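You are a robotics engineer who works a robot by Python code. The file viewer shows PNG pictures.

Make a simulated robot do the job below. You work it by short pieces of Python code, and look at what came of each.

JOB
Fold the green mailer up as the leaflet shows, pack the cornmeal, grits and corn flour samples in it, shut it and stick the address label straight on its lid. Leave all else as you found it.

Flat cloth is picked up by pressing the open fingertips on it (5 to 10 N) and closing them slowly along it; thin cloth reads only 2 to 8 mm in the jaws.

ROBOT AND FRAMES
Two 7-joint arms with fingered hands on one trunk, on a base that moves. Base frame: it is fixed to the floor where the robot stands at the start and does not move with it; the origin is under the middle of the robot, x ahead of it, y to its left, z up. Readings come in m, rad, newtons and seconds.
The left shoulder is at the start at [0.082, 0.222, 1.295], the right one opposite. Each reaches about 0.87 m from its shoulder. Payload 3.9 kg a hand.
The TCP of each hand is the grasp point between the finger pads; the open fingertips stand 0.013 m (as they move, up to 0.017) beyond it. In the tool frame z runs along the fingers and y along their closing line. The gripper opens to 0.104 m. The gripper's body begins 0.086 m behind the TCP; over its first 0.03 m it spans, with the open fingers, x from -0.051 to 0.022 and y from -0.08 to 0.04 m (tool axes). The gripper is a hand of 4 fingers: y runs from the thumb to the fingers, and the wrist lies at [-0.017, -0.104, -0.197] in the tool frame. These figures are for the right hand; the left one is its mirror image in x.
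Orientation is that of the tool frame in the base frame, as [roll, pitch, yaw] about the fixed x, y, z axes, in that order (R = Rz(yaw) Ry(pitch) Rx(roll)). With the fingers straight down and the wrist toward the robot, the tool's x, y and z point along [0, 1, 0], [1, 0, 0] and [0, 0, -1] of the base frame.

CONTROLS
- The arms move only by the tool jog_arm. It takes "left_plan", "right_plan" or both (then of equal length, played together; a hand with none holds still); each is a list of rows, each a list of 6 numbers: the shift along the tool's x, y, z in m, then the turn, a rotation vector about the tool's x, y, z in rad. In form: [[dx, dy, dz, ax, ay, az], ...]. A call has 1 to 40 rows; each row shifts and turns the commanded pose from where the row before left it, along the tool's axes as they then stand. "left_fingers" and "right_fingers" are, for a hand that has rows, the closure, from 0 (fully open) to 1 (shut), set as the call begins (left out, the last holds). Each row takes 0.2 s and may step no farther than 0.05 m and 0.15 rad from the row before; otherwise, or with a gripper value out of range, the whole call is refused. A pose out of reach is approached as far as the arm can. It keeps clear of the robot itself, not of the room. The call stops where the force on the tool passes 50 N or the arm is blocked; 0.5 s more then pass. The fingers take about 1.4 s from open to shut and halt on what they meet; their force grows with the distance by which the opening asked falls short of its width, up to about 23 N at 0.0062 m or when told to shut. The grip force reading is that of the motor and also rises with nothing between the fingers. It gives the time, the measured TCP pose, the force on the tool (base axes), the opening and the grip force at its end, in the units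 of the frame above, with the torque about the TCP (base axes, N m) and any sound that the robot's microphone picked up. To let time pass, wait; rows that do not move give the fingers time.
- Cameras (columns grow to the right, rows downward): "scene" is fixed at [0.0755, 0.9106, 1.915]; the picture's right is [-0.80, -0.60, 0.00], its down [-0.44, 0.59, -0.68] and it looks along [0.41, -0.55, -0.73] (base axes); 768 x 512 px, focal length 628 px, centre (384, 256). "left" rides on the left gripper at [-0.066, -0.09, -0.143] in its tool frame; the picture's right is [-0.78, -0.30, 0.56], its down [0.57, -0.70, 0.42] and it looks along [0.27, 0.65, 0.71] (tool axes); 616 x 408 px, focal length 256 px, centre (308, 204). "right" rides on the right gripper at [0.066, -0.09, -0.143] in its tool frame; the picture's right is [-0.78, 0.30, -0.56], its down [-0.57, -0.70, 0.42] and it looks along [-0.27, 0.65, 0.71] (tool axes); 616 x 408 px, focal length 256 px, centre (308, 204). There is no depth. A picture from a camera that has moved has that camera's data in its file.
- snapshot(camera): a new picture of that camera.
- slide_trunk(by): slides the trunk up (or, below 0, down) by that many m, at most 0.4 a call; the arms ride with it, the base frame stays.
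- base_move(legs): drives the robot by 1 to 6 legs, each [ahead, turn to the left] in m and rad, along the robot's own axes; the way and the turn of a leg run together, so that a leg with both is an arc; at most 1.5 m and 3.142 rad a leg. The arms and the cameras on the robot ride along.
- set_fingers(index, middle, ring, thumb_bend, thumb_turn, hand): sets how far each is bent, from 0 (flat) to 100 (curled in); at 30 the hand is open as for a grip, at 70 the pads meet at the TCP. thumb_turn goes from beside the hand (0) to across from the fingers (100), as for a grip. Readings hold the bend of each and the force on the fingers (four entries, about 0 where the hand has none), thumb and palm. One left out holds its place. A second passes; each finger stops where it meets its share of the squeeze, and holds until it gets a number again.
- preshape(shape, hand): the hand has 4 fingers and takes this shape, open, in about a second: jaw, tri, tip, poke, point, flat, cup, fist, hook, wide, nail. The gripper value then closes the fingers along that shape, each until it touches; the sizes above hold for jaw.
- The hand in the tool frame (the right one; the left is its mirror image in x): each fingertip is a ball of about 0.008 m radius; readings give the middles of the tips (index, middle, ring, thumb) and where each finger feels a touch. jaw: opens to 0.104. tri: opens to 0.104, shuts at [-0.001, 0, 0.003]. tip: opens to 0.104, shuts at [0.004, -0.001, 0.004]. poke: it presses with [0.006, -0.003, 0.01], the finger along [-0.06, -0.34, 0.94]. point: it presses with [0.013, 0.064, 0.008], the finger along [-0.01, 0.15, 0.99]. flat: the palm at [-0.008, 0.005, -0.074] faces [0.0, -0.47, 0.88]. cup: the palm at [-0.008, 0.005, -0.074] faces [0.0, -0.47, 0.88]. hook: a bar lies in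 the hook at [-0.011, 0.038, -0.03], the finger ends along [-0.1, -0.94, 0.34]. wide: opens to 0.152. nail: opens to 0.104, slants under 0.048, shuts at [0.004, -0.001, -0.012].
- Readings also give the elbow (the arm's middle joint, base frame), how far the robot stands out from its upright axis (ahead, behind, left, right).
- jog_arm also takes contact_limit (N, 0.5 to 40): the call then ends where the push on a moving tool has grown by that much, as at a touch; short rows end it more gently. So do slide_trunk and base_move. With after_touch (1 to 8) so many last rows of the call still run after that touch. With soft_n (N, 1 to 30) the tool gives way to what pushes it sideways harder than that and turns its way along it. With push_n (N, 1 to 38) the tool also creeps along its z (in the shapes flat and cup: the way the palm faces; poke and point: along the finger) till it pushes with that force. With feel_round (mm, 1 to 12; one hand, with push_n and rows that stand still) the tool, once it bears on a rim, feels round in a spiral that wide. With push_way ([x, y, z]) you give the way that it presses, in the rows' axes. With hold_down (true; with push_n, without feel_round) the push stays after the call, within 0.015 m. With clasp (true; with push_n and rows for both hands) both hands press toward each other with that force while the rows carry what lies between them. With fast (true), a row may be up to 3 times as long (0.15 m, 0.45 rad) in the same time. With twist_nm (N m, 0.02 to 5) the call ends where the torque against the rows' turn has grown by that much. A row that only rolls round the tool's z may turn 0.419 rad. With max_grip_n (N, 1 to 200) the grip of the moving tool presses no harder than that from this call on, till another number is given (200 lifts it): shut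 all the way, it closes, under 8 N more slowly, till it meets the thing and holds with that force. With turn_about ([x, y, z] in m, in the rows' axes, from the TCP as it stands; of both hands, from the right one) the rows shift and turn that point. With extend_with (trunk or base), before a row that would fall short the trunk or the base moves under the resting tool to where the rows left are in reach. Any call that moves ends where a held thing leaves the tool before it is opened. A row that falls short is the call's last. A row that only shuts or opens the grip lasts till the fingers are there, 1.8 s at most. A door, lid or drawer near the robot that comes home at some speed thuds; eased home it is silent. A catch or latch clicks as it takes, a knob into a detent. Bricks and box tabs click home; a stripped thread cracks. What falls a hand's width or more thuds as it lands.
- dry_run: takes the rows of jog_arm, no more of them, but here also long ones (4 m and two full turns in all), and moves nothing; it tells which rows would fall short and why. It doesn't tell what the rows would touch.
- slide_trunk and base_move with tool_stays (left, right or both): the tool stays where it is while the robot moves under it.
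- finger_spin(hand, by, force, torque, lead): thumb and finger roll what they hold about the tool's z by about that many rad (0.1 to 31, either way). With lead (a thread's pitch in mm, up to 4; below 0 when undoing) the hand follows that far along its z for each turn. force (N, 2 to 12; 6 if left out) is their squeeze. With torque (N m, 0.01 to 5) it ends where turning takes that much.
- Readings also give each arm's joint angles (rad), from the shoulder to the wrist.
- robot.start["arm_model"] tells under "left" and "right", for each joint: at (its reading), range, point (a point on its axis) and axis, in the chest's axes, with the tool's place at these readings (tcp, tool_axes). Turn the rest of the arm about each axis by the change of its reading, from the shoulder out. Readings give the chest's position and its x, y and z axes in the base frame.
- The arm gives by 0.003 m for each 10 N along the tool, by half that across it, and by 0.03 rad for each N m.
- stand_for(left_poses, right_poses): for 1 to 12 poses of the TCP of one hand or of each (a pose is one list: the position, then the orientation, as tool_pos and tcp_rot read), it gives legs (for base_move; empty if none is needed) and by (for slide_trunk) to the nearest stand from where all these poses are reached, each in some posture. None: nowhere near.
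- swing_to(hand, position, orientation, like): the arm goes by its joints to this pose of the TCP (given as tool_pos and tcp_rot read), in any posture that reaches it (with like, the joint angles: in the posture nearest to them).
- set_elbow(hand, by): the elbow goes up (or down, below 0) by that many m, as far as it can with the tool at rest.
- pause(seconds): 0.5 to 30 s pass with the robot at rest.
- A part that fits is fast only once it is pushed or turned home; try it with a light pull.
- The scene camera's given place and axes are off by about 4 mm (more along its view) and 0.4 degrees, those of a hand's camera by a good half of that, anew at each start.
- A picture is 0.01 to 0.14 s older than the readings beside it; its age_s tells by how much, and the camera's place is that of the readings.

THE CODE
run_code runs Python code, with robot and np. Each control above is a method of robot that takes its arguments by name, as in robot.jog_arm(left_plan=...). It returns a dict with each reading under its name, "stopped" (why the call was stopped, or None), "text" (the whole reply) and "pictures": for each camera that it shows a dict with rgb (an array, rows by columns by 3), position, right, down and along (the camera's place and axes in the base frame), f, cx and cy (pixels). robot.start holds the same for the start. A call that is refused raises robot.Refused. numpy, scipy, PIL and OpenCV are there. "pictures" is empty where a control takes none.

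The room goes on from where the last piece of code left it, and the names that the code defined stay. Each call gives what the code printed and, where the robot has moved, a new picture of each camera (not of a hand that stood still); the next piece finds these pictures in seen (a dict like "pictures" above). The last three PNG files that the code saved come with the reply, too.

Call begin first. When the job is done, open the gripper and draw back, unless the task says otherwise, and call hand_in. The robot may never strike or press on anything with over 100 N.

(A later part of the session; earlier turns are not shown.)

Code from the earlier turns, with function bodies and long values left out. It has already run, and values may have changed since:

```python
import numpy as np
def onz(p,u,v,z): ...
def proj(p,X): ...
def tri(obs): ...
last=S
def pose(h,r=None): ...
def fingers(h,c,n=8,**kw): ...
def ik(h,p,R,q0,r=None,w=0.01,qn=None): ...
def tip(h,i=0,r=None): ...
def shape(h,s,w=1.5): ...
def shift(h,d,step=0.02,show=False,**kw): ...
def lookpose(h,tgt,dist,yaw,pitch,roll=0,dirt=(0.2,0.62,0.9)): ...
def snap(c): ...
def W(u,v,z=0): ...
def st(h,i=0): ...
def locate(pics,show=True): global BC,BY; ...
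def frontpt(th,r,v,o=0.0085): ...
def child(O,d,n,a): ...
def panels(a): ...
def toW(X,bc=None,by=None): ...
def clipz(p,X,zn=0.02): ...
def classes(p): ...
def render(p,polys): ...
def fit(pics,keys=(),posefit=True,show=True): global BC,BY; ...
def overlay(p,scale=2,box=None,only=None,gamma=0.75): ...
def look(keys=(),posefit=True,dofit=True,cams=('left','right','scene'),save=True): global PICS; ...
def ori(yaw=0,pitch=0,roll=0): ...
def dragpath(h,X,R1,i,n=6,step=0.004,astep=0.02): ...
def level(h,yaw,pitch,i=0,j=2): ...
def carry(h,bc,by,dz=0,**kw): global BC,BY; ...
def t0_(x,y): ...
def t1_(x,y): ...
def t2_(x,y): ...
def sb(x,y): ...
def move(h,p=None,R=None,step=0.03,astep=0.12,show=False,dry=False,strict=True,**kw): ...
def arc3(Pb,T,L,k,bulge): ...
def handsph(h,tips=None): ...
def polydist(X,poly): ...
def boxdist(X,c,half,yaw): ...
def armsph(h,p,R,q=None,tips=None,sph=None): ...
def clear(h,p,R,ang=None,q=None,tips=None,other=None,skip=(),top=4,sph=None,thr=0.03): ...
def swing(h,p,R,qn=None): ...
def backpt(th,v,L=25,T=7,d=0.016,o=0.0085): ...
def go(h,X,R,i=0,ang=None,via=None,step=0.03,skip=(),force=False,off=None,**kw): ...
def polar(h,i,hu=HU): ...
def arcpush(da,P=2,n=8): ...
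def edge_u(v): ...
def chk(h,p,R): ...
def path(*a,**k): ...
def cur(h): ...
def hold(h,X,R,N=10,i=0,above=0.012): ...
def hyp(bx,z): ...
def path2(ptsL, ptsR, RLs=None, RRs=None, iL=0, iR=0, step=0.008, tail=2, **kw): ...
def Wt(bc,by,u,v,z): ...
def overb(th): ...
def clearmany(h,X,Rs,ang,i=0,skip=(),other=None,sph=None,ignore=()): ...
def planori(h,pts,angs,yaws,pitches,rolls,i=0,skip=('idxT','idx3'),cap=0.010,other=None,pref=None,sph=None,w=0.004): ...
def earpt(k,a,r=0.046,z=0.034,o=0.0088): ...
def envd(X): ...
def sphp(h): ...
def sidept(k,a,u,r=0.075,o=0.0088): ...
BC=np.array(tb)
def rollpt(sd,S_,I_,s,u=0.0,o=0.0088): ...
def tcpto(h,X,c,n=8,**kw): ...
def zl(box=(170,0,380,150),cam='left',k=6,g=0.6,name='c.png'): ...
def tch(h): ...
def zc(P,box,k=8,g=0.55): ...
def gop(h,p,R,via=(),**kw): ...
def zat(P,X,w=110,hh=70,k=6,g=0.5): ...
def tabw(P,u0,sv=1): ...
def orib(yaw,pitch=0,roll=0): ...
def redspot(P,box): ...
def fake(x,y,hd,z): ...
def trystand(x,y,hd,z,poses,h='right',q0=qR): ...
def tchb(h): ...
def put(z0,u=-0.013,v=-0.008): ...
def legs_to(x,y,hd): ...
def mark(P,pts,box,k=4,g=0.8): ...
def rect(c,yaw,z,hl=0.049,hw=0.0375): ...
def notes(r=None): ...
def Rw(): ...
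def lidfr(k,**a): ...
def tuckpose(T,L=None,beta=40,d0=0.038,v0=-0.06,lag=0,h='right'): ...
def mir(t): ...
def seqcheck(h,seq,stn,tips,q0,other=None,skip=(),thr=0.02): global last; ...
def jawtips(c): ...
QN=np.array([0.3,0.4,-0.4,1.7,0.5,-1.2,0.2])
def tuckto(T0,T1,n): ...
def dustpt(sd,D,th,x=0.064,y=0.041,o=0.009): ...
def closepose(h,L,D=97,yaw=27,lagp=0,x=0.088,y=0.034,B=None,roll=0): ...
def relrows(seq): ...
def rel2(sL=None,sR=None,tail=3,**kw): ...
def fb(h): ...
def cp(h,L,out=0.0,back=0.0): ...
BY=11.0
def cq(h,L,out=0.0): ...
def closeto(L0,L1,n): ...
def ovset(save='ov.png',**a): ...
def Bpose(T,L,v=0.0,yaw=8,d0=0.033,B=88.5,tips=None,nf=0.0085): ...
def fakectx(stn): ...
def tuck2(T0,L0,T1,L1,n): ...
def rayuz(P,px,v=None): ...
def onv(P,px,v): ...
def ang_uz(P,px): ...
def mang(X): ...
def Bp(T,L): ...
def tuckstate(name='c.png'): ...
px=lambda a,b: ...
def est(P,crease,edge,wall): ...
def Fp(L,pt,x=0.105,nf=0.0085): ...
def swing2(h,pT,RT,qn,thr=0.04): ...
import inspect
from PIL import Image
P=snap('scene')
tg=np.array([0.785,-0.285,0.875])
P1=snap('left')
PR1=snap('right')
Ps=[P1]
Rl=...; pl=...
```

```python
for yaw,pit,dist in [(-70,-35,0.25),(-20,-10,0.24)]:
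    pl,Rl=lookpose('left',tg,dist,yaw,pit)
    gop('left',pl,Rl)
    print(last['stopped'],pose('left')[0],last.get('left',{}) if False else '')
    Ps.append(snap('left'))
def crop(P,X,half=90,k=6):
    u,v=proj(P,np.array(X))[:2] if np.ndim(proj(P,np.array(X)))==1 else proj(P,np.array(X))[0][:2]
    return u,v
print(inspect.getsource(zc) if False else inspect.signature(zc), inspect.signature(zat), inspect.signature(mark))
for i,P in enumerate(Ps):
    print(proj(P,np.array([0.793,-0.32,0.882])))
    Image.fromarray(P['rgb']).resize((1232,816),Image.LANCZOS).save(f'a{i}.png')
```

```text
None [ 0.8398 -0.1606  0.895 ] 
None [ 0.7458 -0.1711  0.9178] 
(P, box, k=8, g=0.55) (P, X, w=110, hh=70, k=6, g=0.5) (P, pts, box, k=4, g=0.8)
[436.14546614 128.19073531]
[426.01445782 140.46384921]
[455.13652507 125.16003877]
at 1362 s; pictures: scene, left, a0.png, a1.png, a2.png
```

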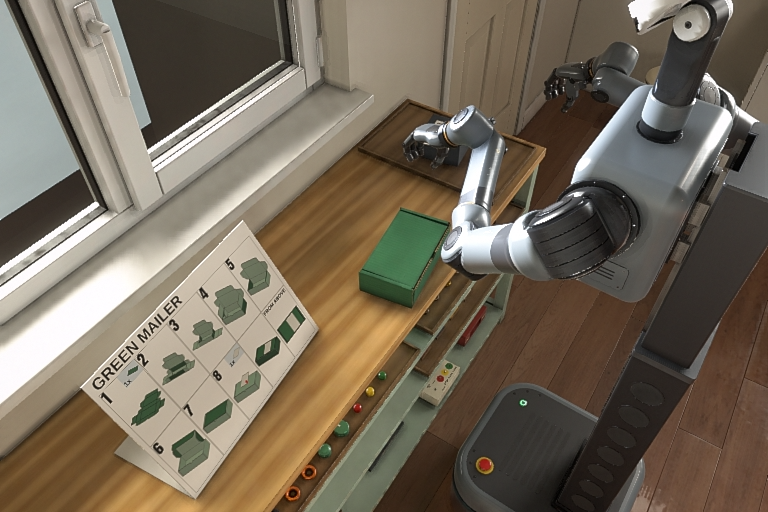

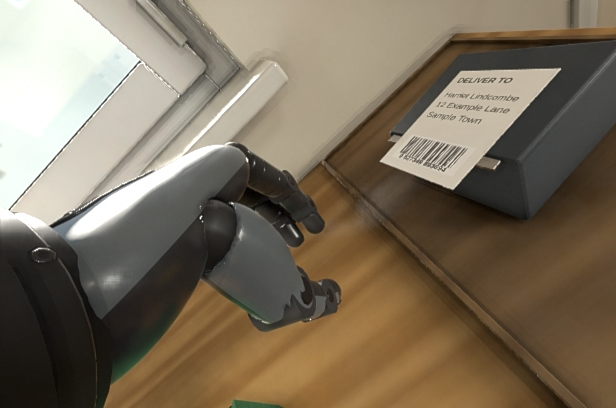

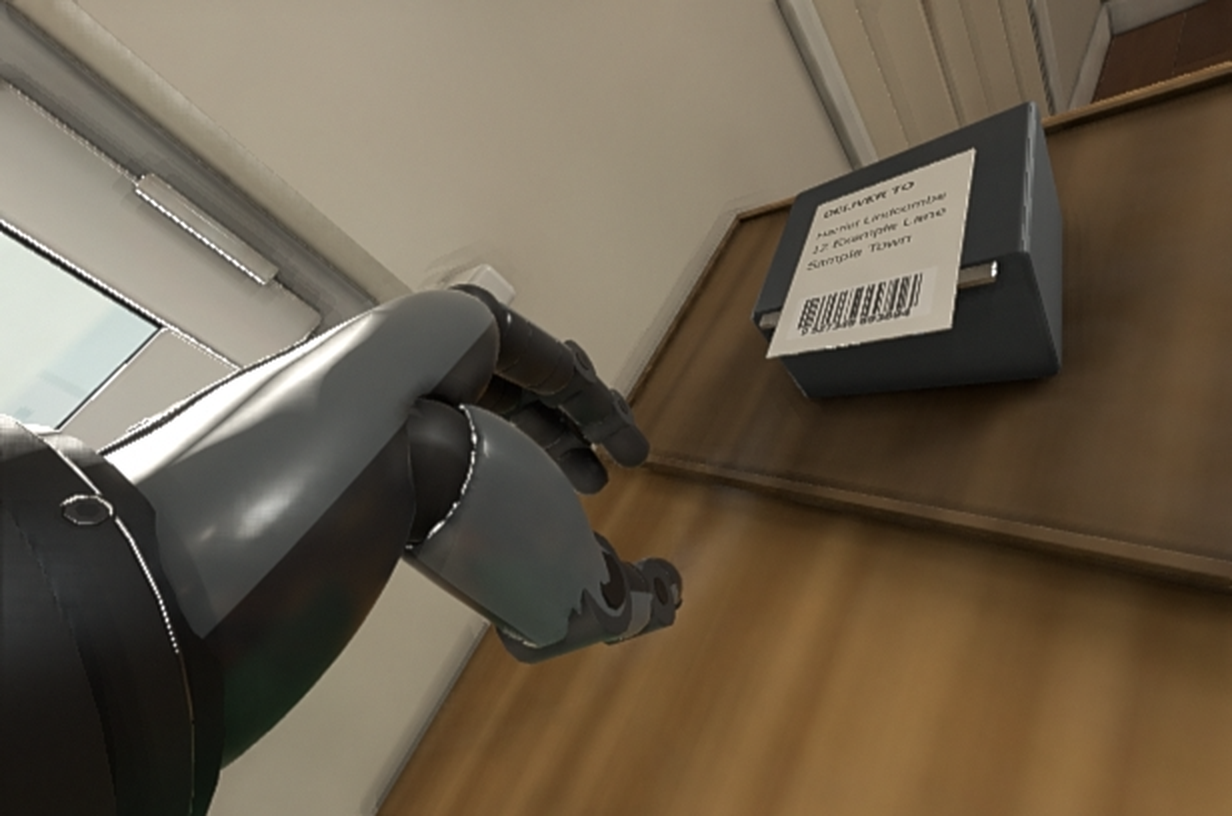

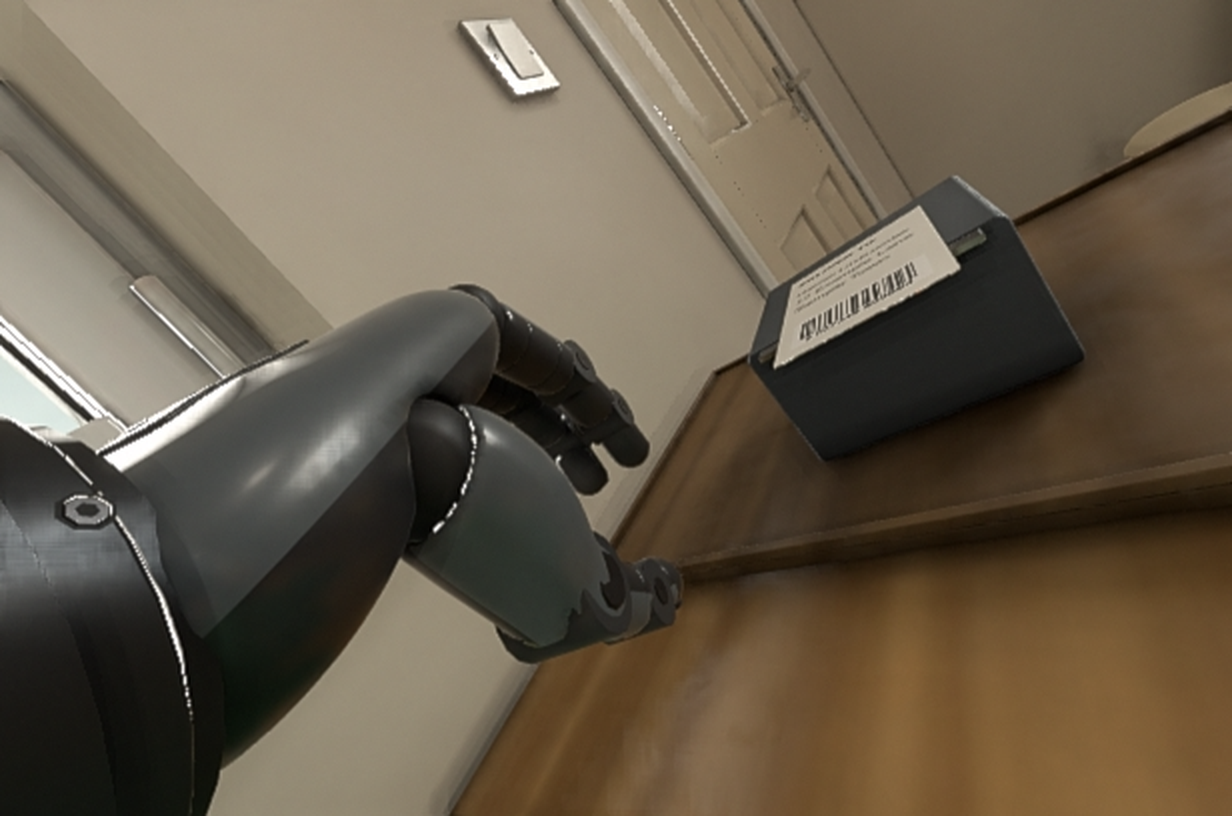

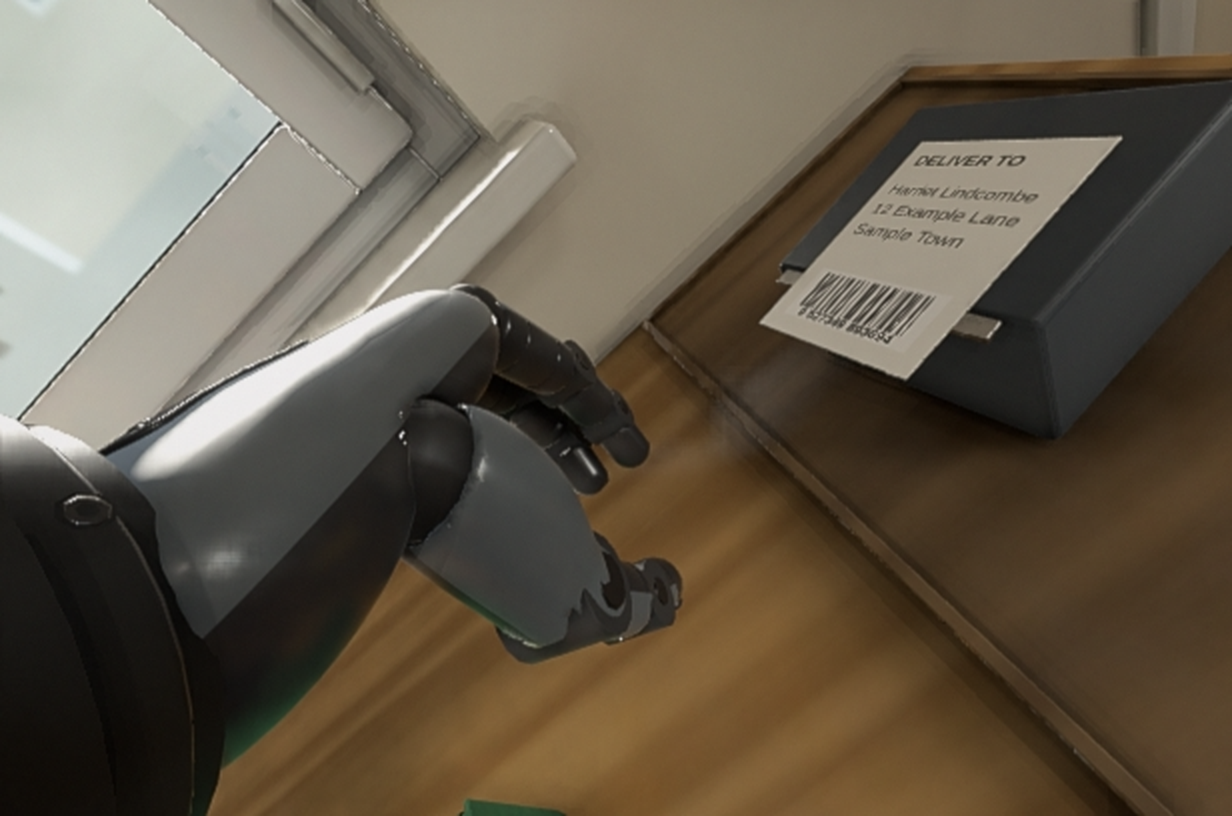

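```python
def t3(*uv):
    return tri([(Ps[i],(a[0]-0.5)/2,(a[1]-0.5)/2) for i,a in enumerate(uv) if a is not None])
D={}
D['TL']=t3((820,195),(796,276),(921,142))
D['TR']=t3((975,149),(921,207),(1122,136))
D['BR']=t3((951,329),(960,268),(907,379))
D['BL']=t3((767,357),(775,367),(761,322))
D['barF']=t3((997,276),(985,241),(991,338))
D['barB']=t3((995,262),(980,228),(1001,321))
D['sT']=t3((1028,250),(1010,221),(1041,321))
D['sB']=t3((1058,373),(1084,357),(1057,437))
D['sLB']=t3((808,398),(822,460),None)
D['sLT']=t3((754,315),(750,356),(780,265))
for k,v in D.items(): print(k,v)
Image.fromarray(np.array(zc(PR1,(10,20,210,180),6))).save('b.png') if False else None
im=Image.fromarray(PR1['rgb']).crop((10,20,210,180)).resize((1200,960),Image.LANCZOS); im.save('b.png')
```

```text
TL (array([ 0.83670924, -0.36669729,  0.88864134]), [array([2. , 1.6]), array([-2. , -0.5]), array([ 0.4, -1. ])])
TR (array([ 0.76944997, -0.38789131,  0.88143443]), [array([ 1.4, -0.8]), array([-1.8,  0.3]), array([0.3, 1.4])])
BR (array([ 0.74483473, -0.27529182,  0.88179213]), [array([ 1.3, -1.2]), array([-1.3,  0.8]), array([-0.5,  1. ])])
BL (array([ 0.81935032, -0.25926025,  0.88198343]), [array([ 1.5, -0.9]), array([-1.6,  0.5]), array([-0.3,  0.7])])
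barF (array([ 0.73945148, -0.30432211,  0.87761998]), [array([0.6, 0.1]), array([-2., -0.]), array([1., 1.])])
barB (array([ 0.73980575, -0.30862561,  0.88163896]), [array([ 1.6, -0.7]), array([-2.3,  0.5]), array([0.2, 1.3])])
sT (array([ 0.7325087 , -0.3168518 ,  0.87712642]), [array([1.2, 0.6]), array([-4. , -0.1]), array([2.2, 1.9])])
sB (array([ 0.73166643, -0.3135359 ,  0.80810865]), [array([ 1.3, -1.1]), array([-1.8,  0.6]), array([-0.3,  1.2])])
sLB (array([ 0.84248631, -0.28262442,  0.81231277]), [array([0.5, 0.1]), array([-0.6, -0.1])])
sLT (array([ 0.84369345, -0.28720517,  0.8817944 ]), [array([ 0.9, -0.5]), array([-1. ,  0.2]), array([-0.1,  0.5])])
at 1362 s; pictures: b.png
```

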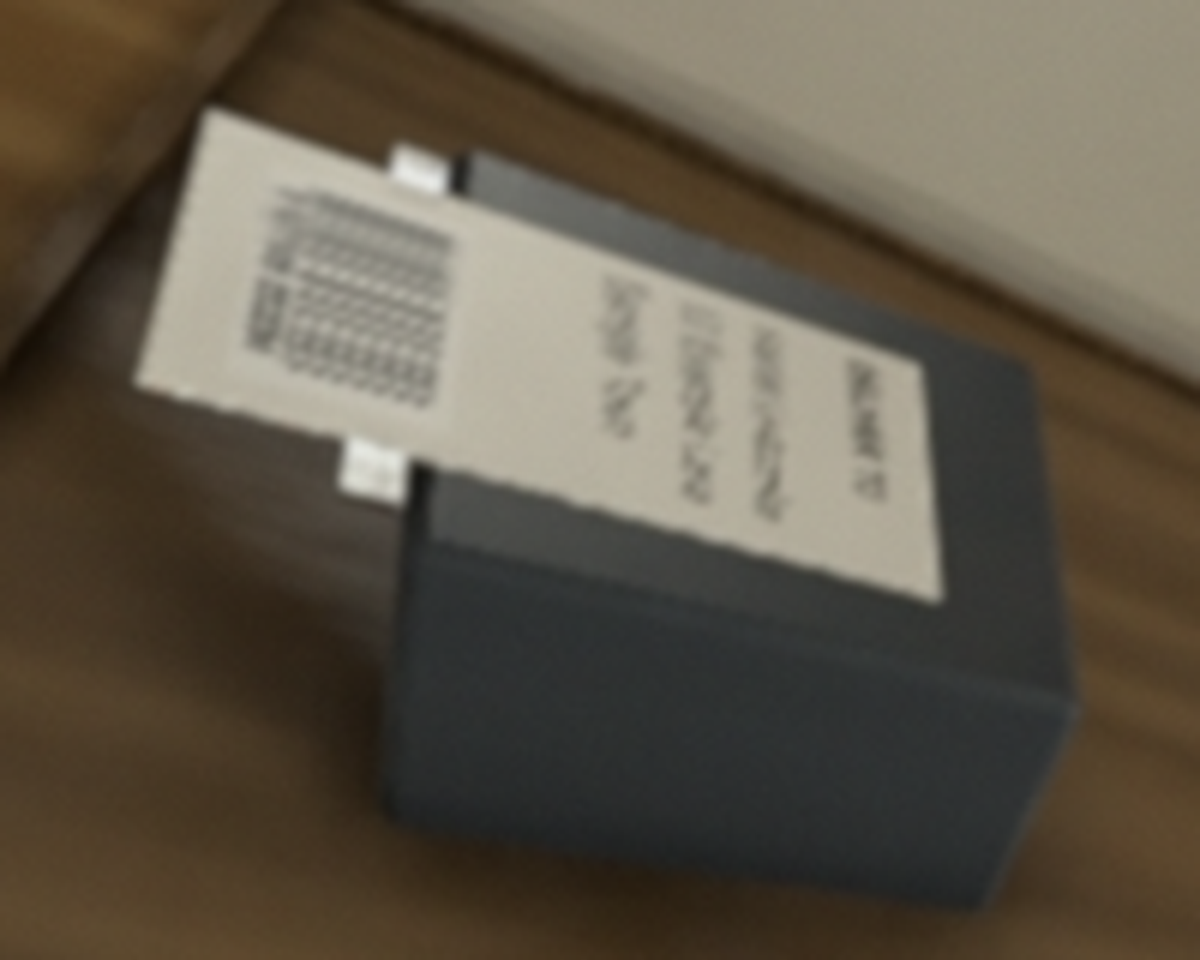

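```python
E=np.array([0.782,-0.2673,0.882]); dl=np.array([0.2135,-0.977,0]); dl/=np.linalg.norm(dl)
def RA(yawdeg,tilt=0):
    a=np.radians(yawdeg);t=np.radians(tilt)
    z=np.array([np.cos(a)*np.cos(t),np.sin(a)*np.cos(t),-np.sin(t)])
    y=np.array([-np.cos(a)*np.sin(t),-np.sin(a)*np.sin(t),-np.cos(t)])
    return np.column_stack([np.cross(y,z),y,z])
yl=np.degrees(np.arctan2(dl[1],dl[0])); print(yl)
print([k for k in last.keys()])
print(last['text'][:2500])
am=robot.start['arm_model']['left']
print(am)
print(QN)
print(ik('left',E,RA(yl),QN['left'] if isinstance(QN,dict) else QN))
```

```text
-77.67315597000591
['stopped', 'text', 't', 'left_tool_pos', 'left_tcp_rot', 'left_wrist_force', 'left_wrist_torque', 'left_finger_gap', 'left_finger_force', 'left_shape', 'left_bend', 'left_finger forces', 'left_fingertips', 'left_joint angles', 'left_elbow', 'right_tool_pos', 'right_tcp_rot', 'right_wrist_force', 'right_wrist_torque', 'right_finger_gap', 'right_finger_force', 'right_shape', 'right_bend', 'right_finger forces', 'right_fingertips', 'right_joint angles', 'right_elbow', "left joints allow a turn about the tool's z of", 'trunk travel left (down, up)', 'robot x, y, heading', 'stands out', 'chest position', 'chest axes', 'stops so far', 'pictures']
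t: 1361.7
left_tool_pos: [0.7458, -0.1711, 0.9178]
left_tcp_rot: [2.969, 0.004, 1.444]
left_wrist_force: [0.5, 0.7, 0.7]
left_wrist_torque: [-0.02, 0.04, -0.03]
left_finger_gap: 0.0362
left_finger_force: 0.0
left_shape: jaw
left_bend: [56.0, 56.0, 56.0, 55.0, 100.0]
left_finger forces: [0.1, 0.0, 0.0, 0.0, 0.0, 0.0]
left_fingertips: [[-0.0085, 0.0267, 0.0037], [0.011, 0.026, 0.0039], [0.0321, 0.0256, 0.0003], [0.0, -0.0263, 0.0017]]
left_joint angles: [0.756, -0.113, -1.038, 1.225, -0.14, -1.257, 1.168]
left_elbow: [0.4304, 0.1557, 1.0549]
right_tool_pos: [0.5511, -0.4786, 1.0014]
right_tcp_rot: [2.975, 0.004, 1.138]
right_wrist_force: [-0.3, 0.2, 0.4]
right_wrist_torque: [-0.01, 0.05, 0.0]
right_finger_gap: 0.035
right_finger_force: 0.2
right_shape: jaw
right_bend: [56.0, 56.0, 57.0, 57.0, 100.0]
right_finger forces: [0.1, 0.0, 0.0, 0.0, 0.1, 0.0]
right_fingertips: [[0.009, 0.0261, 0.0039], [-0.0113, 0.026, 0.0042], [-0.0324, 0.0259, -0.0002], [0.0, -0.0265, 0.0034]]
right_joint angles: [-0.754, 0.747, 0.475, 2.431, 0.476, -1.07, 0.667]
right_elbow: [0.0806, -0.4105, 1.1088]
left joints allow a turn about the tool's z of: [1.92, -0.175]
trunk travel left (down, up): [-0.711, 0.229]
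robot x, y, heading: [0.1629, 0.0085, 0.031]
stands out: [0.635, 0.241, 0.295, 0.562]
chest position: [0.1657, 0.0081, 1.2583]
chest axes: [[0.9995, 0.0327, -0.0001], [-0.0327, 0.9995, -0.0001], [0.0001, 0.0001, 1.0]]
stops so far: 1
{'at': [0.61313, 0.93846, -0.77929, 2.39634, 0.53564, -1.64864, 1.23133], 'range': [[-1.15192, 2.96706], [-0.40143, 2.56563], [-2.56563, 2.56563], [0.03491, 2.51327], [-2.86234, 2.86234], [-2.00713, 2.00713], [-3.00197, 3.00197]], 'point': [[0.0698, 0.1536, 0.0001], [0.0816, 0.222, 0.0036], [0.1217, 0.2882, -0.0355], [0.2398, 0.4261, -0.1299], [0.291, 0.3268, -0.1127], [0.3879, 0.1294, -0.0171], [0.421, 0.1294, -0.061]], 'axis': [[0.0, -0.9554, -0.2955], [0.8178, -0.17, 0.5498], [-0.4621, -0.7634, 0.4513], [-0.3307, -0.3239, -0.8864], [-0.2184, 0.94, -0.262], [-0.753, -0.3331, -0.5675], [-0.6019, 0.0, 0.7986]], 'slides': [False, False, False, False, False, False, False], 'tcp': [0.4924, 0.1126, -0.2136], 'tool_axes': [[-0.0002, 1.0, -0.0001], [1.0, 0.0002, 0.0001], [0.0001, -0.0001, -1.0]]}
[ 0.3  0.4 -0.4  1.7  0.5 -1.2  0.2]
(array([ 0.89404591, -0.35143   , -0.39625497,  0.6041584 ,  0.92031343,
       -0.79055358,  2.13269948]), np.float64(0.0001007278608887807), np.float64(0.0002842168534318434))
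at 1362 s; pictures: none, as the robot has not moved
```

```python
from scipy.spatial.transform import Rotation as Rot, Slerp
def follow(h,seq,q0,r=None,n=12):
    q=np.array(q0); out=[]
    for (p0,R0),(p1,R1) in zip(seq[:-1],seq[1:]):
        sl=Slerp([0,1],Rot.from_matrix([R0,R1]))
        worst=0
        for s in np.linspace(0,1,n+1)[1:]:
            q,e1,e2=ik(h,p0+(p1-p0)*s,sl(s).as_matrix(),q,r=r)
            worst=max(worst,e1+e2*0.1)
        out.append((q.copy(),worst))
    return out
g=0.013
pg=E+dl*g
for stn in [(0.163,0.0085,0.031,1.26),(0.2,-0.15,0.0,1.26),(0.2,-0.25,0.0,1.26),(0.2,-0.1,-0.3,1.26),(0.2,-0.2,0.0,1.35)]:
    r=fake(*stn)
    q,e1,e2=ik('left',pg,RA(yl),np.array([0.89,-0.2,-0.4,0.9,0.92,-0.79,2.13]),r=r)
    print(stn,q.round(2),round(e1,4),round(e2,3))
    up=pg-dl*0.09+np.array([0,0,0.06])
    for nm,yy,uu in [('+u',np.degrees(BY) if abs(BY)<1 else BY,-0.04),('-u',(np.degrees(BY) if abs(BY)<1 else BY)-180,0.04)]:
        pp=W(uu,-0.0195,0.10)
        o=follow('left',[(pg,RA(yl)),(up,RA(yl,10)),(pp+[0,0,0.05],RA(yy,22)),(pp,RA(yy,22))],q,r)
        print('  ',nm,[(a.round(2),round(b,4)) for a,b in o][-1],[round(b,4) for a,b in o])
print(BY,BC)
```

```text
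(0.163, 0.0085, 0.031, 1.26) [ 1.11 -0.33 -0.71  0.36  1.42 -0.65  2.06] 0.0018 0.006
   +u (array([-0.84, -0.35, -0.74,  2.2 , -0.4 , -0.94,  2.95]), np.float64(0.0925)) [np.float64(0.0001), np.float64(0.0929), np.float64(0.0925)]
   -u (array([ 1.05,  0.3 , -0.94,  0.92,  1.44, -1.82,  0.94]), np.float64(0.0)) [np.float64(0.0001), np.float64(0.0), np.float64(0.0)]
(0.2, -0.15, 0.0, 1.26) [ 0.39  0.01 -0.46  1.4   0.88 -1.08  2.24] 0.0 0.0
   +u (array([-0.83, -0.35, -0.48,  2.4 , -0.34, -1.12,  2.95]), np.float64(0.0431)) [np.float64(0.0), np.float64(0.0439), np.float64(0.0431)]
   -u (array([ 0.79,  0.75, -0.83,  1.36,  1.48, -1.88,  0.87]), np.float64(0.0)) [np.float64(0.0), np.float64(0.0), np.float64(0.0)]
(0.2, -0.25, 0.0, 1.26) [ 0.3   0.16 -0.33  1.54  1.01 -1.21  2.13] 0.0 0.0
   +u (array([-0.62, -0.35, -0.17,  2.4 , -0.23, -1.28,  2.95]), np.float64(0.0227)) [np.float64(0.0), np.float64(0.0245), np.float64(0.0227)]
   -u (array([ 0.77,  0.88, -0.82,  1.26,  1.49, -1.88,  0.65]), np.float64(0.0)) [np.float64(0.0), np.float64(0.0), np.float64(0.0)]
(0.2, -0.1, -0.3, 1.26) [ 0.19  0.07 -0.28  1.62  0.75 -1.08  2.33] 0.0 0.0
   +u (array([-1.1 , -0.35, -0.41,  2.46, -0.18, -0.83,  2.95]), np.float64(0.0882)) [np.float64(0.0), np.float64(0.0909), np.float64(0.0882)]
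   -u (array([ 0.36,  0.97, -0.45,  1.67,  1.48, -1.88,  1.03]), np.float64(0.0)) [np.float64(0.0), np.float64(0.0), np.float64(0.0)]
(0.2, -0.2, 0.0, 1.35) [ 0.39  0.04 -0.39  1.16  1.04 -0.99  1.94] 0.0 0.0
   +u (array([-0.71, -0.35, -0.22,  2.16, -0.19, -0.96,  2.95]), np.float64(0.0284)) [np.float64(0.0), np.float64(0.0286), np.float64(0.0284)]
   -u (array([ 0.68,  0.56, -0.67,  1.  ,  1.15, -1.83,  0.57]), np.float64(0.0)) [np.float64(0.0), np.float64(0.0), np.float64(0.0)]
12.6 [0.63602756 0.06641379 0.8       ]
at 1362 s; pictures: none, as the robot has not moved
```

```python
RNG=np.array(am['range'])
def marg(q): return np.min(np.minimum(q-RNG[:,0],RNG[:,1]-q))
pp=W(-0.04,-0.0195,0.10); Rp=RA(BY,22)
res=[]
import time; t0=time.time()
for x in [0.1,0.2]:
  for y in [-0.4,-0.3,-0.2,-0.1]:
    for hd in [0.2,0.5,0.8]:
      for z in [1.2,1.35]:
        r=fake(x,y,hd,z)
        q,e1,e2=ik('left',pp,Rp,np.array([-0.2,0.0,-0.2,1.8,0,-1.1,2.6]),r=r,qn=np.array([0,0.3,-0.2,1.6,0,-1.1,2.3]))
        if e1<0.001 and e2<0.005: res.append((round(marg(q),2),x,y,hd,z,q.round(2)))
res.sort(key=lambda a:-a[0])
for a in res[:16]: print(a)
print(time.time()-t0)
```

```text
(np.float64(0.14), 0.2, -0.4, 0.8, 1.35, array([ 0.1 , -0.25, -0.29,  1.5 , -0.07, -1.14,  2.86]))
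(np.float64(0.12), 0.2, -0.4, 0.2, 1.35, array([-0.27, -0.14,  0.14,  1.97,  0.04, -1.17,  2.88]))
(np.float64(0.12), 0.2, -0.4, 0.5, 1.35, array([-0.09, -0.16, -0.1 ,  1.77, -0.04, -1.18,  2.88]))
(np.float64(0.1), 0.2, -0.4, 0.8, 1.2, array([ 0.2 , -0.29, -0.31,  1.82, -0.1 , -1.56,  2.91]))
(np.float64(0.09), 0.2, -0.4, 0.2, 1.2, array([-0.12, -0.15,  0.17,  2.31, -0.  , -1.64,  2.91]))
(np.float64(0.09), 0.2, -0.4, 0.5, 1.2, array([ 0.05, -0.19, -0.11,  2.09, -0.08, -1.61,  2.92]))
(np.float64(0.05), 0.1, -0.4, 0.2, 1.2, array([ 0.18, -0.15,  0.21,  1.99, -0.09, -1.59,  2.95]))
(np.float64(0.05), 0.1, -0.4, 0.2, 1.35, array([ 0.04, -0.14,  0.19,  1.68, -0.05, -1.16,  2.95]))
(np.float64(0.05), 0.1, -0.4, 0.5, 1.2, array([ 0.34, -0.28, -0.01,  1.72, -0.17, -1.52,  2.95]))
(np.float64(0.05), 0.1, -0.4, 0.5, 1.35, array([ 0.24, -0.23, -0.  ,  1.41, -0.12, -1.11,  2.95]))
(np.float64(0.05), 0.2, -0.3, 0.2, 1.35, array([-0.44, -0.35, -0.1 ,  2.02, -0.24, -1.08,  2.95]))
(np.float64(0.05), 0.2, -0.3, 0.5, 1.35, array([-0.29, -0.34, -0.31,  1.82, -0.29, -1.1 ,  2.95]))
3.9504010677337646
at 1362 s; pictures: none, as the robot has not moved
```

```python
for stn in [(0.163,0.0085,0.031,1.26),(0.2,-0.12,0.0,1.3),(0.2,-0.2,0.0,1.3),(0.2,-0.2,0.25,1.3)]:
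    r=fake(*stn)
    q,e1,e2=ik('left',pg,RA(yl),np.array([0.5,0,-0.4,1.2,0.92,-1.0,2.13]),r=r)
    print(stn,q.round(2),round(e1,4),round(marg(q),2))
    for by in [-10,-25,-40]:
        c=np.array([0.68,0.04,0.8]); a=np.radians(by)
        pp=c+np.array([np.cos(a)*-0.04+np.sin(a)*0.0195,np.sin(a)*-0.04-np.cos(a)*0.0195,0.10])
        o=follow('left',[(pg,RA(yl)),(up,RA(yl,10)),(pp+[0,0,0.05],RA(by,22)),(pp,RA(by,22))],q,r,n=6)
        print('   ',by,o[-1][0].round(2),round(o[-1][1],4),round(marg(o[-1][0]),2))
```

```text
(0.163, 0.0085, 0.031, 1.26) [ 1.1  -0.33 -0.71  0.37  1.41 -0.65  2.07] 0.0019 0.07
    -10 [-0.48 -0.35 -0.64  2.06 -0.39 -1.21  2.95] 0.0428 0.05
    -25 [-0.38 -0.33 -0.63  2.04 -0.37 -1.34  2.95] 0.0004 0.05
    -40 [-0.18  0.03 -0.58  2.14  0.05 -1.45  2.93] 0.0 0.07
(0.2, -0.12, 0.0, 1.3) [ 0.44 -0.07 -0.47  1.2   0.88 -0.97  2.15] 0.0 0.33
    -10 [-0.61 -0.33 -0.45  2.17 -0.36 -1.17  2.95] 0.0 0.05
    -25 [-0.49  0.07 -0.4   2.26  0.02 -1.26  2.93] 0.0 0.07
    -40 [-0.42  0.23 -0.28  2.27  0.35 -1.32  2.71] 0.0 0.24
(0.2, -0.2, 0.0, 1.3) [ 0.35  0.06 -0.4   1.36  0.97 -1.08  2.08] 0.0 0.47
    -10 [-0.53 -0.12 -0.25  2.25 -0.09 -1.24  2.94] 0.0 0.06
    -25 [-0.49  0.2  -0.18  2.29  0.29 -1.27  2.84] 0.0 0.16
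    -40 [-0.43  0.31 -0.06  2.25  0.59 -1.34  2.57] 0.0 0.26
(0.2, -0.2, 0.25, 1.3) [ 0.58 -0.15 -0.5   1.    1.02 -1.05  1.96] 0.0 0.25
    -10 [-0.34 -0.1  -0.43  2.1  -0.11 -1.29  2.95] 0.0 0.06
    -25 [-0.25  0.17 -0.38  2.14  0.25 -1.33  2.82] 0.0 0.19
    -40 [-0.17  0.27 -0.28  2.1   0.53 -1.41  2.55] 0.0 0.41
at 1362 s; pictures: none, as the robot has not moved
```

```python
p,R=pose('left')
gop('left',p+np.array([-0.03,0.05,0.08]),R)
fingers('left',0.95)
X0=W(-0.066-0.03,0.088,0.04)
R0=ori(0,-30)
print(X0)
go('left',X0+np.array([0,0,0.10]),R0,i=0)
print(last['stopped'],st('left',0),last['left_joint angles'])
go('left',X0,R0,i=0)
print(last['stopped'],st('left',0),last['left_joint angles'])
```

```text
[0.52314294 0.13135271 0.84      ]
l tip [-0.0941  0.087   0.1388] F [0.4, 0.1, -0.1] ff [0.1, 0.0, 0.0, 0.0, 0.0, 0.0] None
None None [0.208, 0.955, -1.508, 2.395, -0.894, -1.688, 1.756]
l tip [-0.0959  0.0891  0.0416] F [0.6, 0.1, 0.2] ff [0.0, 0.1, 0.0, 0.0, 0.0, 0.1] None
None None [0.18, 0.887, -1.557, 2.08, -0.944, -1.567, 1.972]
at 1370 s; pictures: scene, left
```

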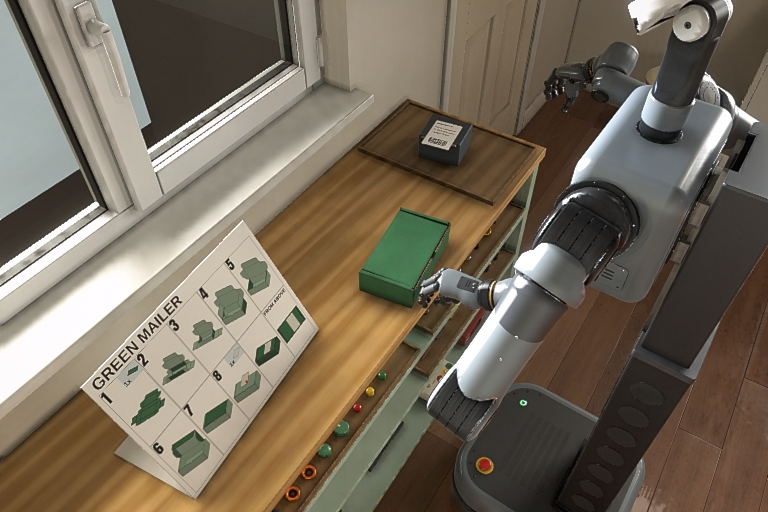

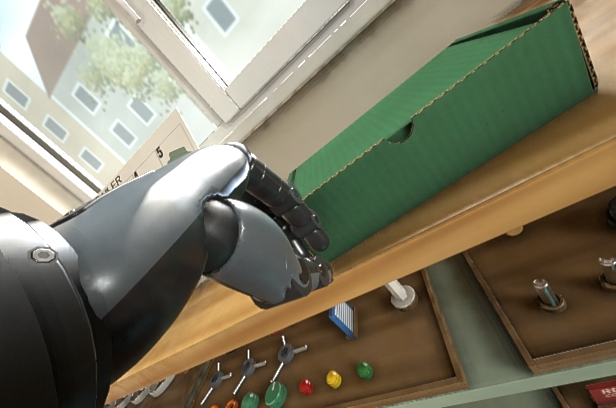

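```python
piv=W(0,-0.08,0.04)
Xc=W(-0.066-0.009,0.088,0.04)
def arc(a): 
    Rr=Rot.from_euler('z',a,degrees=True).as_matrix()
    return piv+Rr@(Xc-piv)+np.array([0,0.03,0])*(-a/52), Rot.from_euler('z',a*0.8,degrees=True).as_matrix()@R0
pts=[];Rs=[]
for a in np.linspace(0,-27,7):
    X,R=arc(a);pts.append(X);Rs.append(R)
path('left',pts,Rs,i=0,step=0.006)
print(last['stopped'],tip('left',0),last['left_wrist_force'],last['left_elbow'],last['left_joint angles'])
```

```text
None [0.6221653  0.18475656 0.83892795] [-0.8, 0.1, 0.4] [0.3069, 0.4926, 1.155] [0.419, 1.237, -1.504, 1.984, -0.967, -0.908, 2.203]
at 1374 s; pictures: scene, left
```

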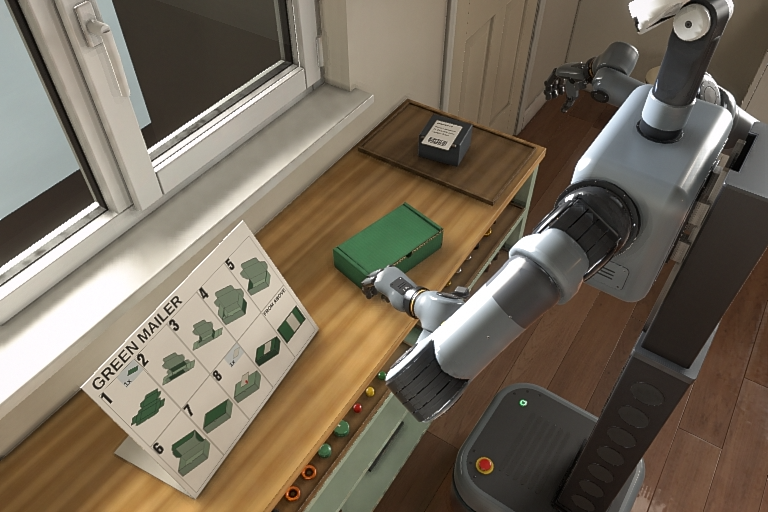

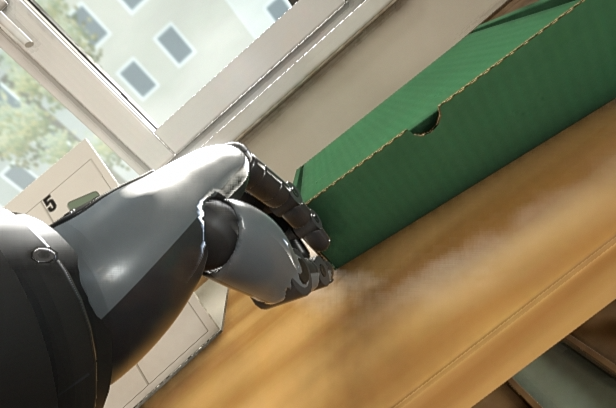

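```python
P=seen['scene']
a=onz(P,334,247,0.865);b=onz(P,405,204,0.865);c=onz(P,443,227,0.865)
print(a,b,c,np.degrees(np.arctan2(*(a-b)[[1,0]]))-90)
pts=[];Rs=[]
for a in np.linspace(-27,-50,7)[1:]:
    X,R=arc(a);pts.append(X);Rs.append(R)
path('left',pts,Rs,i=0,step=0.006)
print(last['stopped'],tip('left',0),last['left_wrist_force'],last['left_elbow'],last['left_joint angles'])
```

```text
[0.7721738  0.17101011 0.865     ] [ 0.72596395 -0.04807984  0.865     ] [ 0.60581844 -0.03593511  0.865     ] -11.910103109844798
None [0.69698705 0.19705466 0.841303  ] [-0.7, 0.3, -0.3] [0.3423, 0.491, 1.1819] [0.604, 1.258, -1.407, 1.669, -1.513, -0.389, 2.791]
at 1378 s; pictures: scene, left
```

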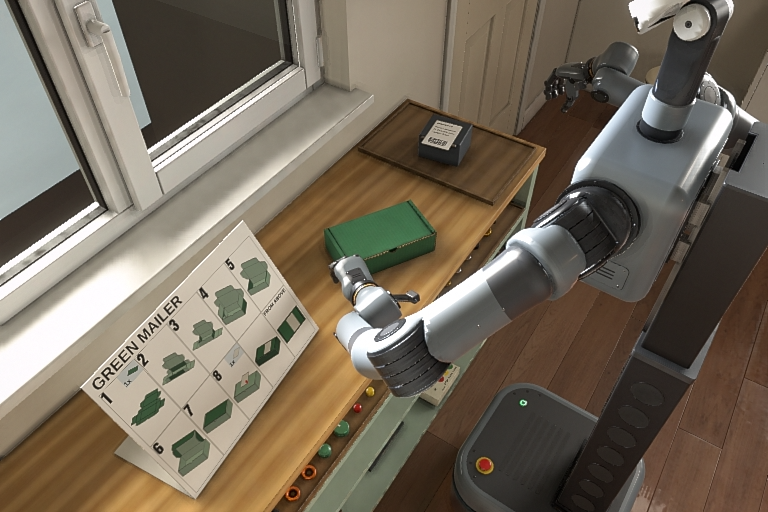

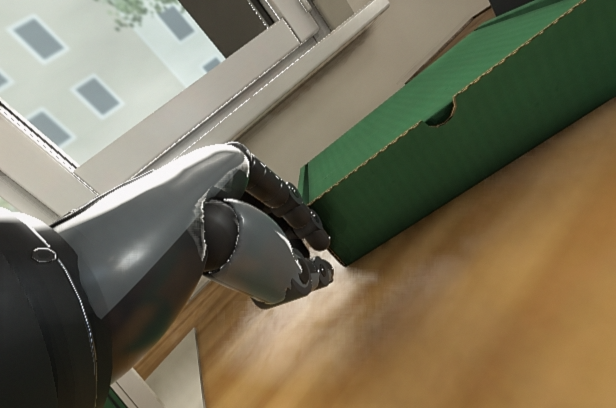

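```python
P=seen['scene']
a=onz(P,325,230,0.865);b=onz(P,410,200,0.865);c=onz(P,437,232,0.865)
by=np.degrees(np.arctan2(*(a-b)[[1,0]]))-90
print(a,b,c,by,(a+c)/2)
p,R=pose('left')
shift('left',np.array([-0.025,0.012,0.0]),step=0.008)
shift('left',np.array([-0.01,-0.02,0.13]),step=0.02)
BC=np.array([*((a+c)/2)[:2],0.8]);BY=float(by)
p,R=pose('left')
gop('left',np.array([0.70,0.17,0.99]),orib(-20,0))
print(last['stopped'],last['left_joint angles'],last['left_elbow'])
```

```text
[0.82536477 0.14066187 0.865     ] [ 0.72454801 -0.06761888  0.865     ] [ 0.60795235 -0.01316575  0.865     ] -25.828960654653045 [0.71665856 0.06374806 0.865     ]
None [1.56, 1.361, -1.932, 2.224, 0.71, -0.651, 1.288] [0.4023, 0.4647, 1.3348]
at 1383 s; pictures: scene, left
```

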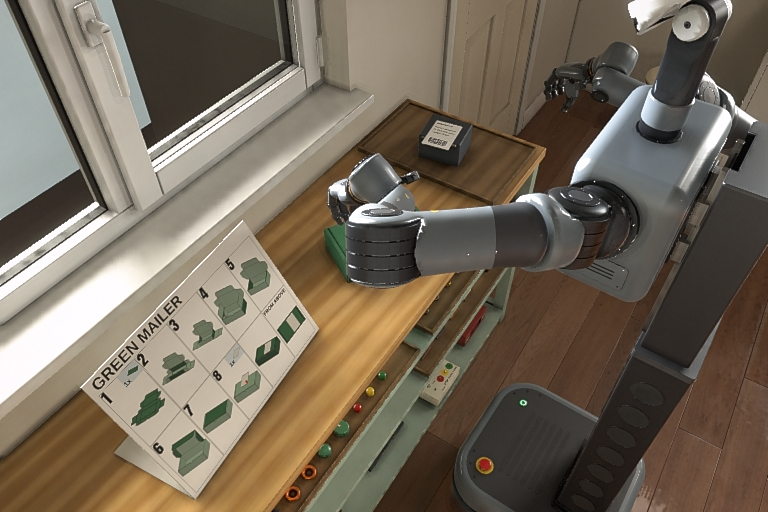

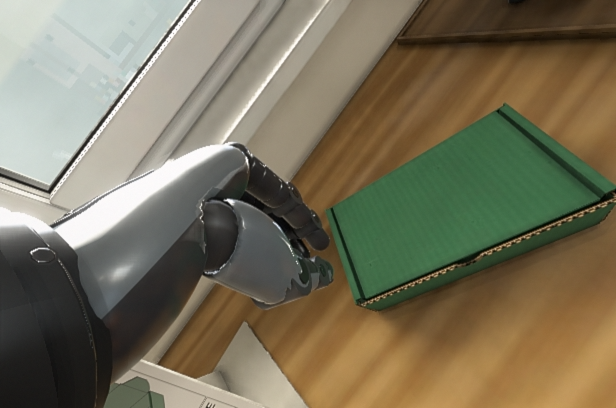

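```python
print(W(0,0,0),BY)
pp=W(-0.04,-0.0195,0.095)
for stn in [(0.2,-0.15,0.0,1.3),(0.2,-0.2,0.03,1.3),(0.2,-0.25,0.03,1.3),(0.2,-0.22,0.2,1.3),(0.2,-0.25,0.2,1.25),(0.2,-0.25,0.2,1.35)]:
    r=fake(*stn)
    q,e1,e2=ik('left',pg,RA(yl),np.array([0.5,0,-0.4,1.2,0.92,-1.0,2.13]),r=r)
    o=follow('left',[(pg,RA(yl)),(up,RA(yl,10)),(pp+[0,0,0.05],RA(BY,22)),(pp,RA(BY,22))],q,r,n=6)
    qr,f1,f2=ik('right',W(0.047,-0.0195,0.075),orib(45,-15),np.array([0.38,0.58,-0.6,1.7,1.2,-1.28,-0.9]),r=r)
    print(stn,q.round(2),round(e1,4),round(marg(q),2),'|',o[-1][0].round(2),round(o[-1][1],4),round(marg(o[-1][0]),2),'|',qr.round(2),round(f1,4))
```

```text
[0.71665856 0.06374806 0.8       ] -25.828960654653045
(0.2, -0.15, 0.0, 1.3) [ 0.4  -0.02 -0.45  1.27  0.91 -1.02  2.13] 0.0 0.38 | [-0.36  0.17 -0.23  2.18  0.24 -1.28  2.88] 0.0 0.12 | [ 0.28 -0.23 -0.65  1.32  0.02 -0.75 -0.03] 0.0
(0.2, -0.2, 0.03, 1.3) [ 0.37  0.04 -0.42  1.32  0.97 -1.08  2.07] 0.0 0.44 | [-0.33  0.23 -0.12  2.16  0.38 -1.3   2.8 ] 0.0 0.2 | [ 0.36 -0.29 -0.66  1.17 -0.07 -0.7   0.1 ] 0.0
(0.2, -0.25, 0.03, 1.3) [ 0.34  0.12 -0.36  1.38  1.04 -1.14  2.02] 0.0 0.52 | [-0.32  0.29  0.    2.13  0.52 -1.3   2.72] 0.0 0.28 | [ 0.52 -0.35 -0.73  0.94 -0.13 -0.62  0.31] 0.0001
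(0.2, -0.22, 0.2, 1.3) [ 0.51 -0.07 -0.47  1.12  1.02 -1.09  1.98] 0.0 0.33 | [-0.16  0.23 -0.22  2.04  0.4  -1.33  2.76] 0.0 0.24 | [ 0.29 -0.23 -0.57  1.28 -0.15 -0.73  0.15] 0.0
(0.2, -0.25, 0.2, 1.25) [ 0.48  0.01 -0.45  1.33  1.02 -1.21  2.09] 0.0 0.41 | [-0.11  0.31 -0.14  2.14  0.51 -1.46  2.79] 0.0 0.22 | [ 0.41 -0.2  -0.65  1.31 -0.13 -0.84  0.3 ] 0.0
(0.2, -0.25, 0.2, 1.35) [ 0.56 -0.07 -0.41  0.91  1.11 -1.05  1.78] 0.0 0.33 | [-0.16  0.22 -0.16  1.89  0.45 -1.22  2.63] 0.0 0.37 | [ 0.37 -0.33 -0.49  0.96 -0.27 -0.53  0.22] 0.0001
at 1383 s; pictures: none, as the robot has not moved
```

```python
try:
    swing2('left',np.array([0.66,0.2,1.02]),orib(-15,-10),np.array([-0.1,0.5,-0.2,2.2,0.5,-1.1,0.6]))
except Exception as e: print(e)
print(last['stopped'],last['left_joint angles'],last['left_elbow'])
print(legs_to(0.2,-0.2,0.1)); print(last['stands out'],last['trunk travel left (down, up)'])
```

```text
[ 1.56  1.36 -1.93  2.22  0.71 -0.65  1.29] -> [ 0.06  0.68 -0.32  2.41  0.39 -1.34  0.47] 0.0
[ 0.06  0.7  -0.32  2.41  0.4  -1.34  0.48]
None [0.061, 0.696, -0.319, 2.414, 0.396, -1.339, 0.48] [0.267, 0.4105, 1.032]
[[0.0, -1.4257017314594234], [0.21177502213433955, 0.0], [0.0, 1.4947017314594238]]
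[0.552, 0.241, 0.475, 0.562] [-0.711, 0.229]
at 1386 s; pictures: scene, left
```

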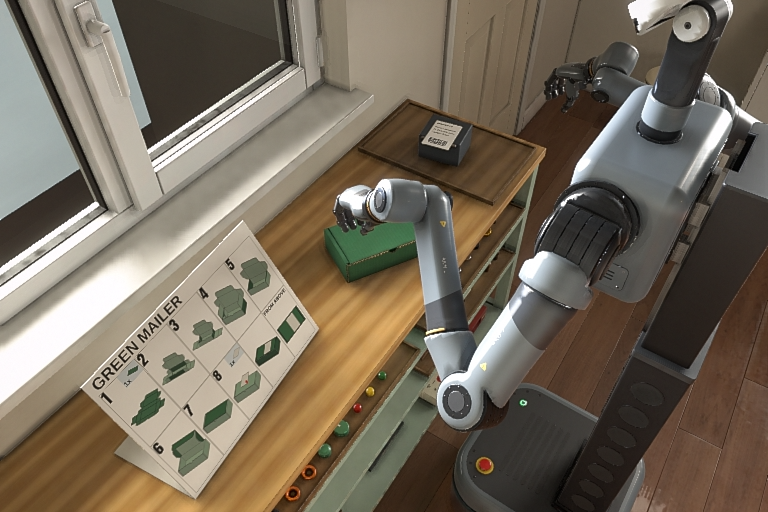

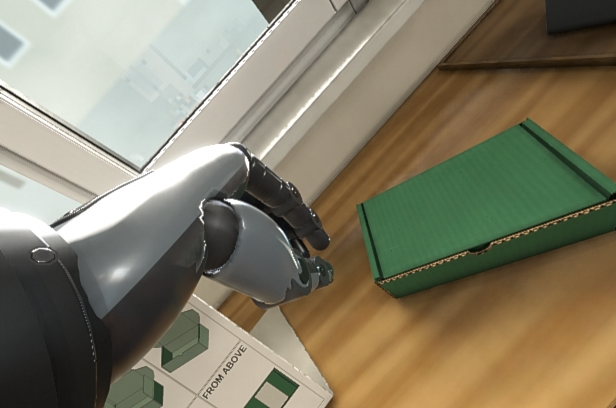

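```python
gop('right',np.array([0.64,-0.3,1.02]),orib(-15,-10))
print(last['stopped'])
last=robot.slide_trunk(by=0.12); print(last['stopped'])
last=robot.base_move(legs=legs_to(0.19,-0.2,0.1)); print(last['stopped'],last['robot x, y, heading'],last['chest position'])
print(last['left_tool_pos'],last['right_tool_pos'])
```

```text
None
None
None [0.1921, -0.1978, 0.114] [0.1961, -0.1991, 1.3782]
[0.6741, 0.032, 1.1395] [0.6961, -0.469, 1.1433]
at 1400 s; pictures: scene, right, left
```

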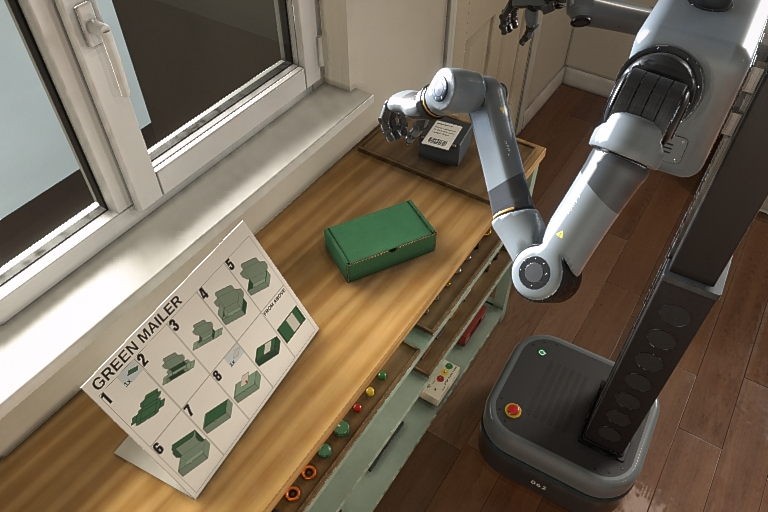

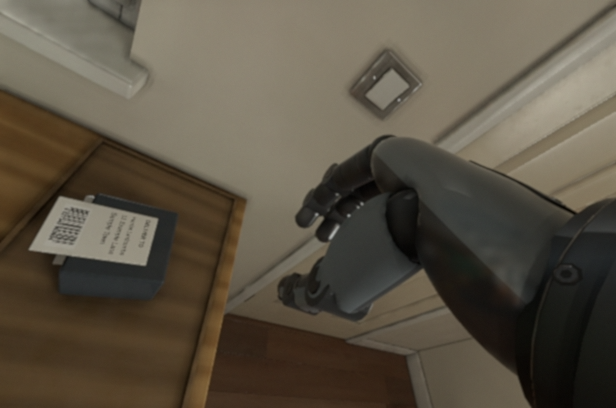

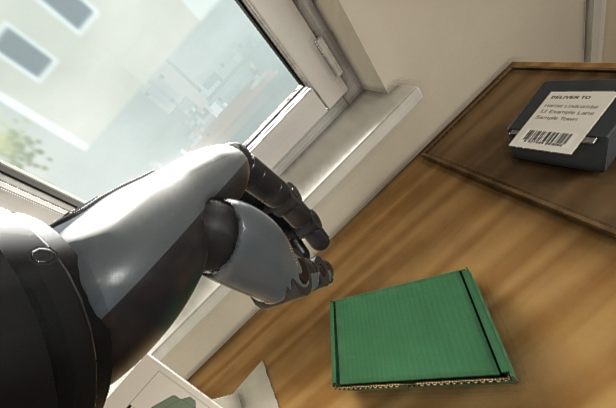

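```python
last=robot.slide_trunk(by=-0.08); print(last['stopped'],last['chest position'])
PB=[snap('left')]
shape('left','tri')
for c in (0.7,0.85,1.0):
    fingers('left',c); print(c,last['left_finger_gap'],last['left_fingertips'],last['left_bend'],last['left_finger forces'])
fingers('left',0.8)
q0=np.array(last['left_joint angles']); p,R=pose('left')
pt=W(-0.06,-0.0195,0.19); Rt=RA(BY,22)
print(follow('left',[(p,R),(pt,Rt)],q0))
print(clear('left',pt,Rt))
```

```text
None [0.1943, -0.1998, 1.2953]
0.7 0.0316 [[-0.0086, 0.023, 0.004], [0.0115, 0.0243, 0.0038], [0.0305, -0.0071, -0.054], [0.0005, -0.0239, 0.0035]] [58.0, 58.0, 95.0, 58.0, 100.0] [0.1, 0.0, 0.1, 0.0, 0.1, 0.0]
0.85 0.014 [[-0.0082, 0.0157, 0.0045], [0.0115, 0.0149, 0.0036], [0.0305, -0.0071, -0.054], [0.0004, -0.017, 0.0033]] [64.0, 64.0, 95.0, 64.0, 100.0] [0.0, 0.1, 0.0, 0.0, 0.1, 0.0]
1.0 0.0 [[-0.0066, 0.0045, 0.0038], [0.0121, 0.0019, 0.0029], [0.03, -0.0053, -0.064], [0.0011, -0.0024, 0.0024]] [70.0, 72.0, 100.0, 70.0, 100.0] [0.0, 0.0, 0.0, 0.0, 0.0, 0.1]
[(array([-0.08249951, -0.35143   ,  0.08145438,  2.29359473,  0.02710257,
       -1.77618022,  2.37942836]), np.float64(4.445644405164459e-06))]
at 1414 s; pictures: scene, right, left
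```

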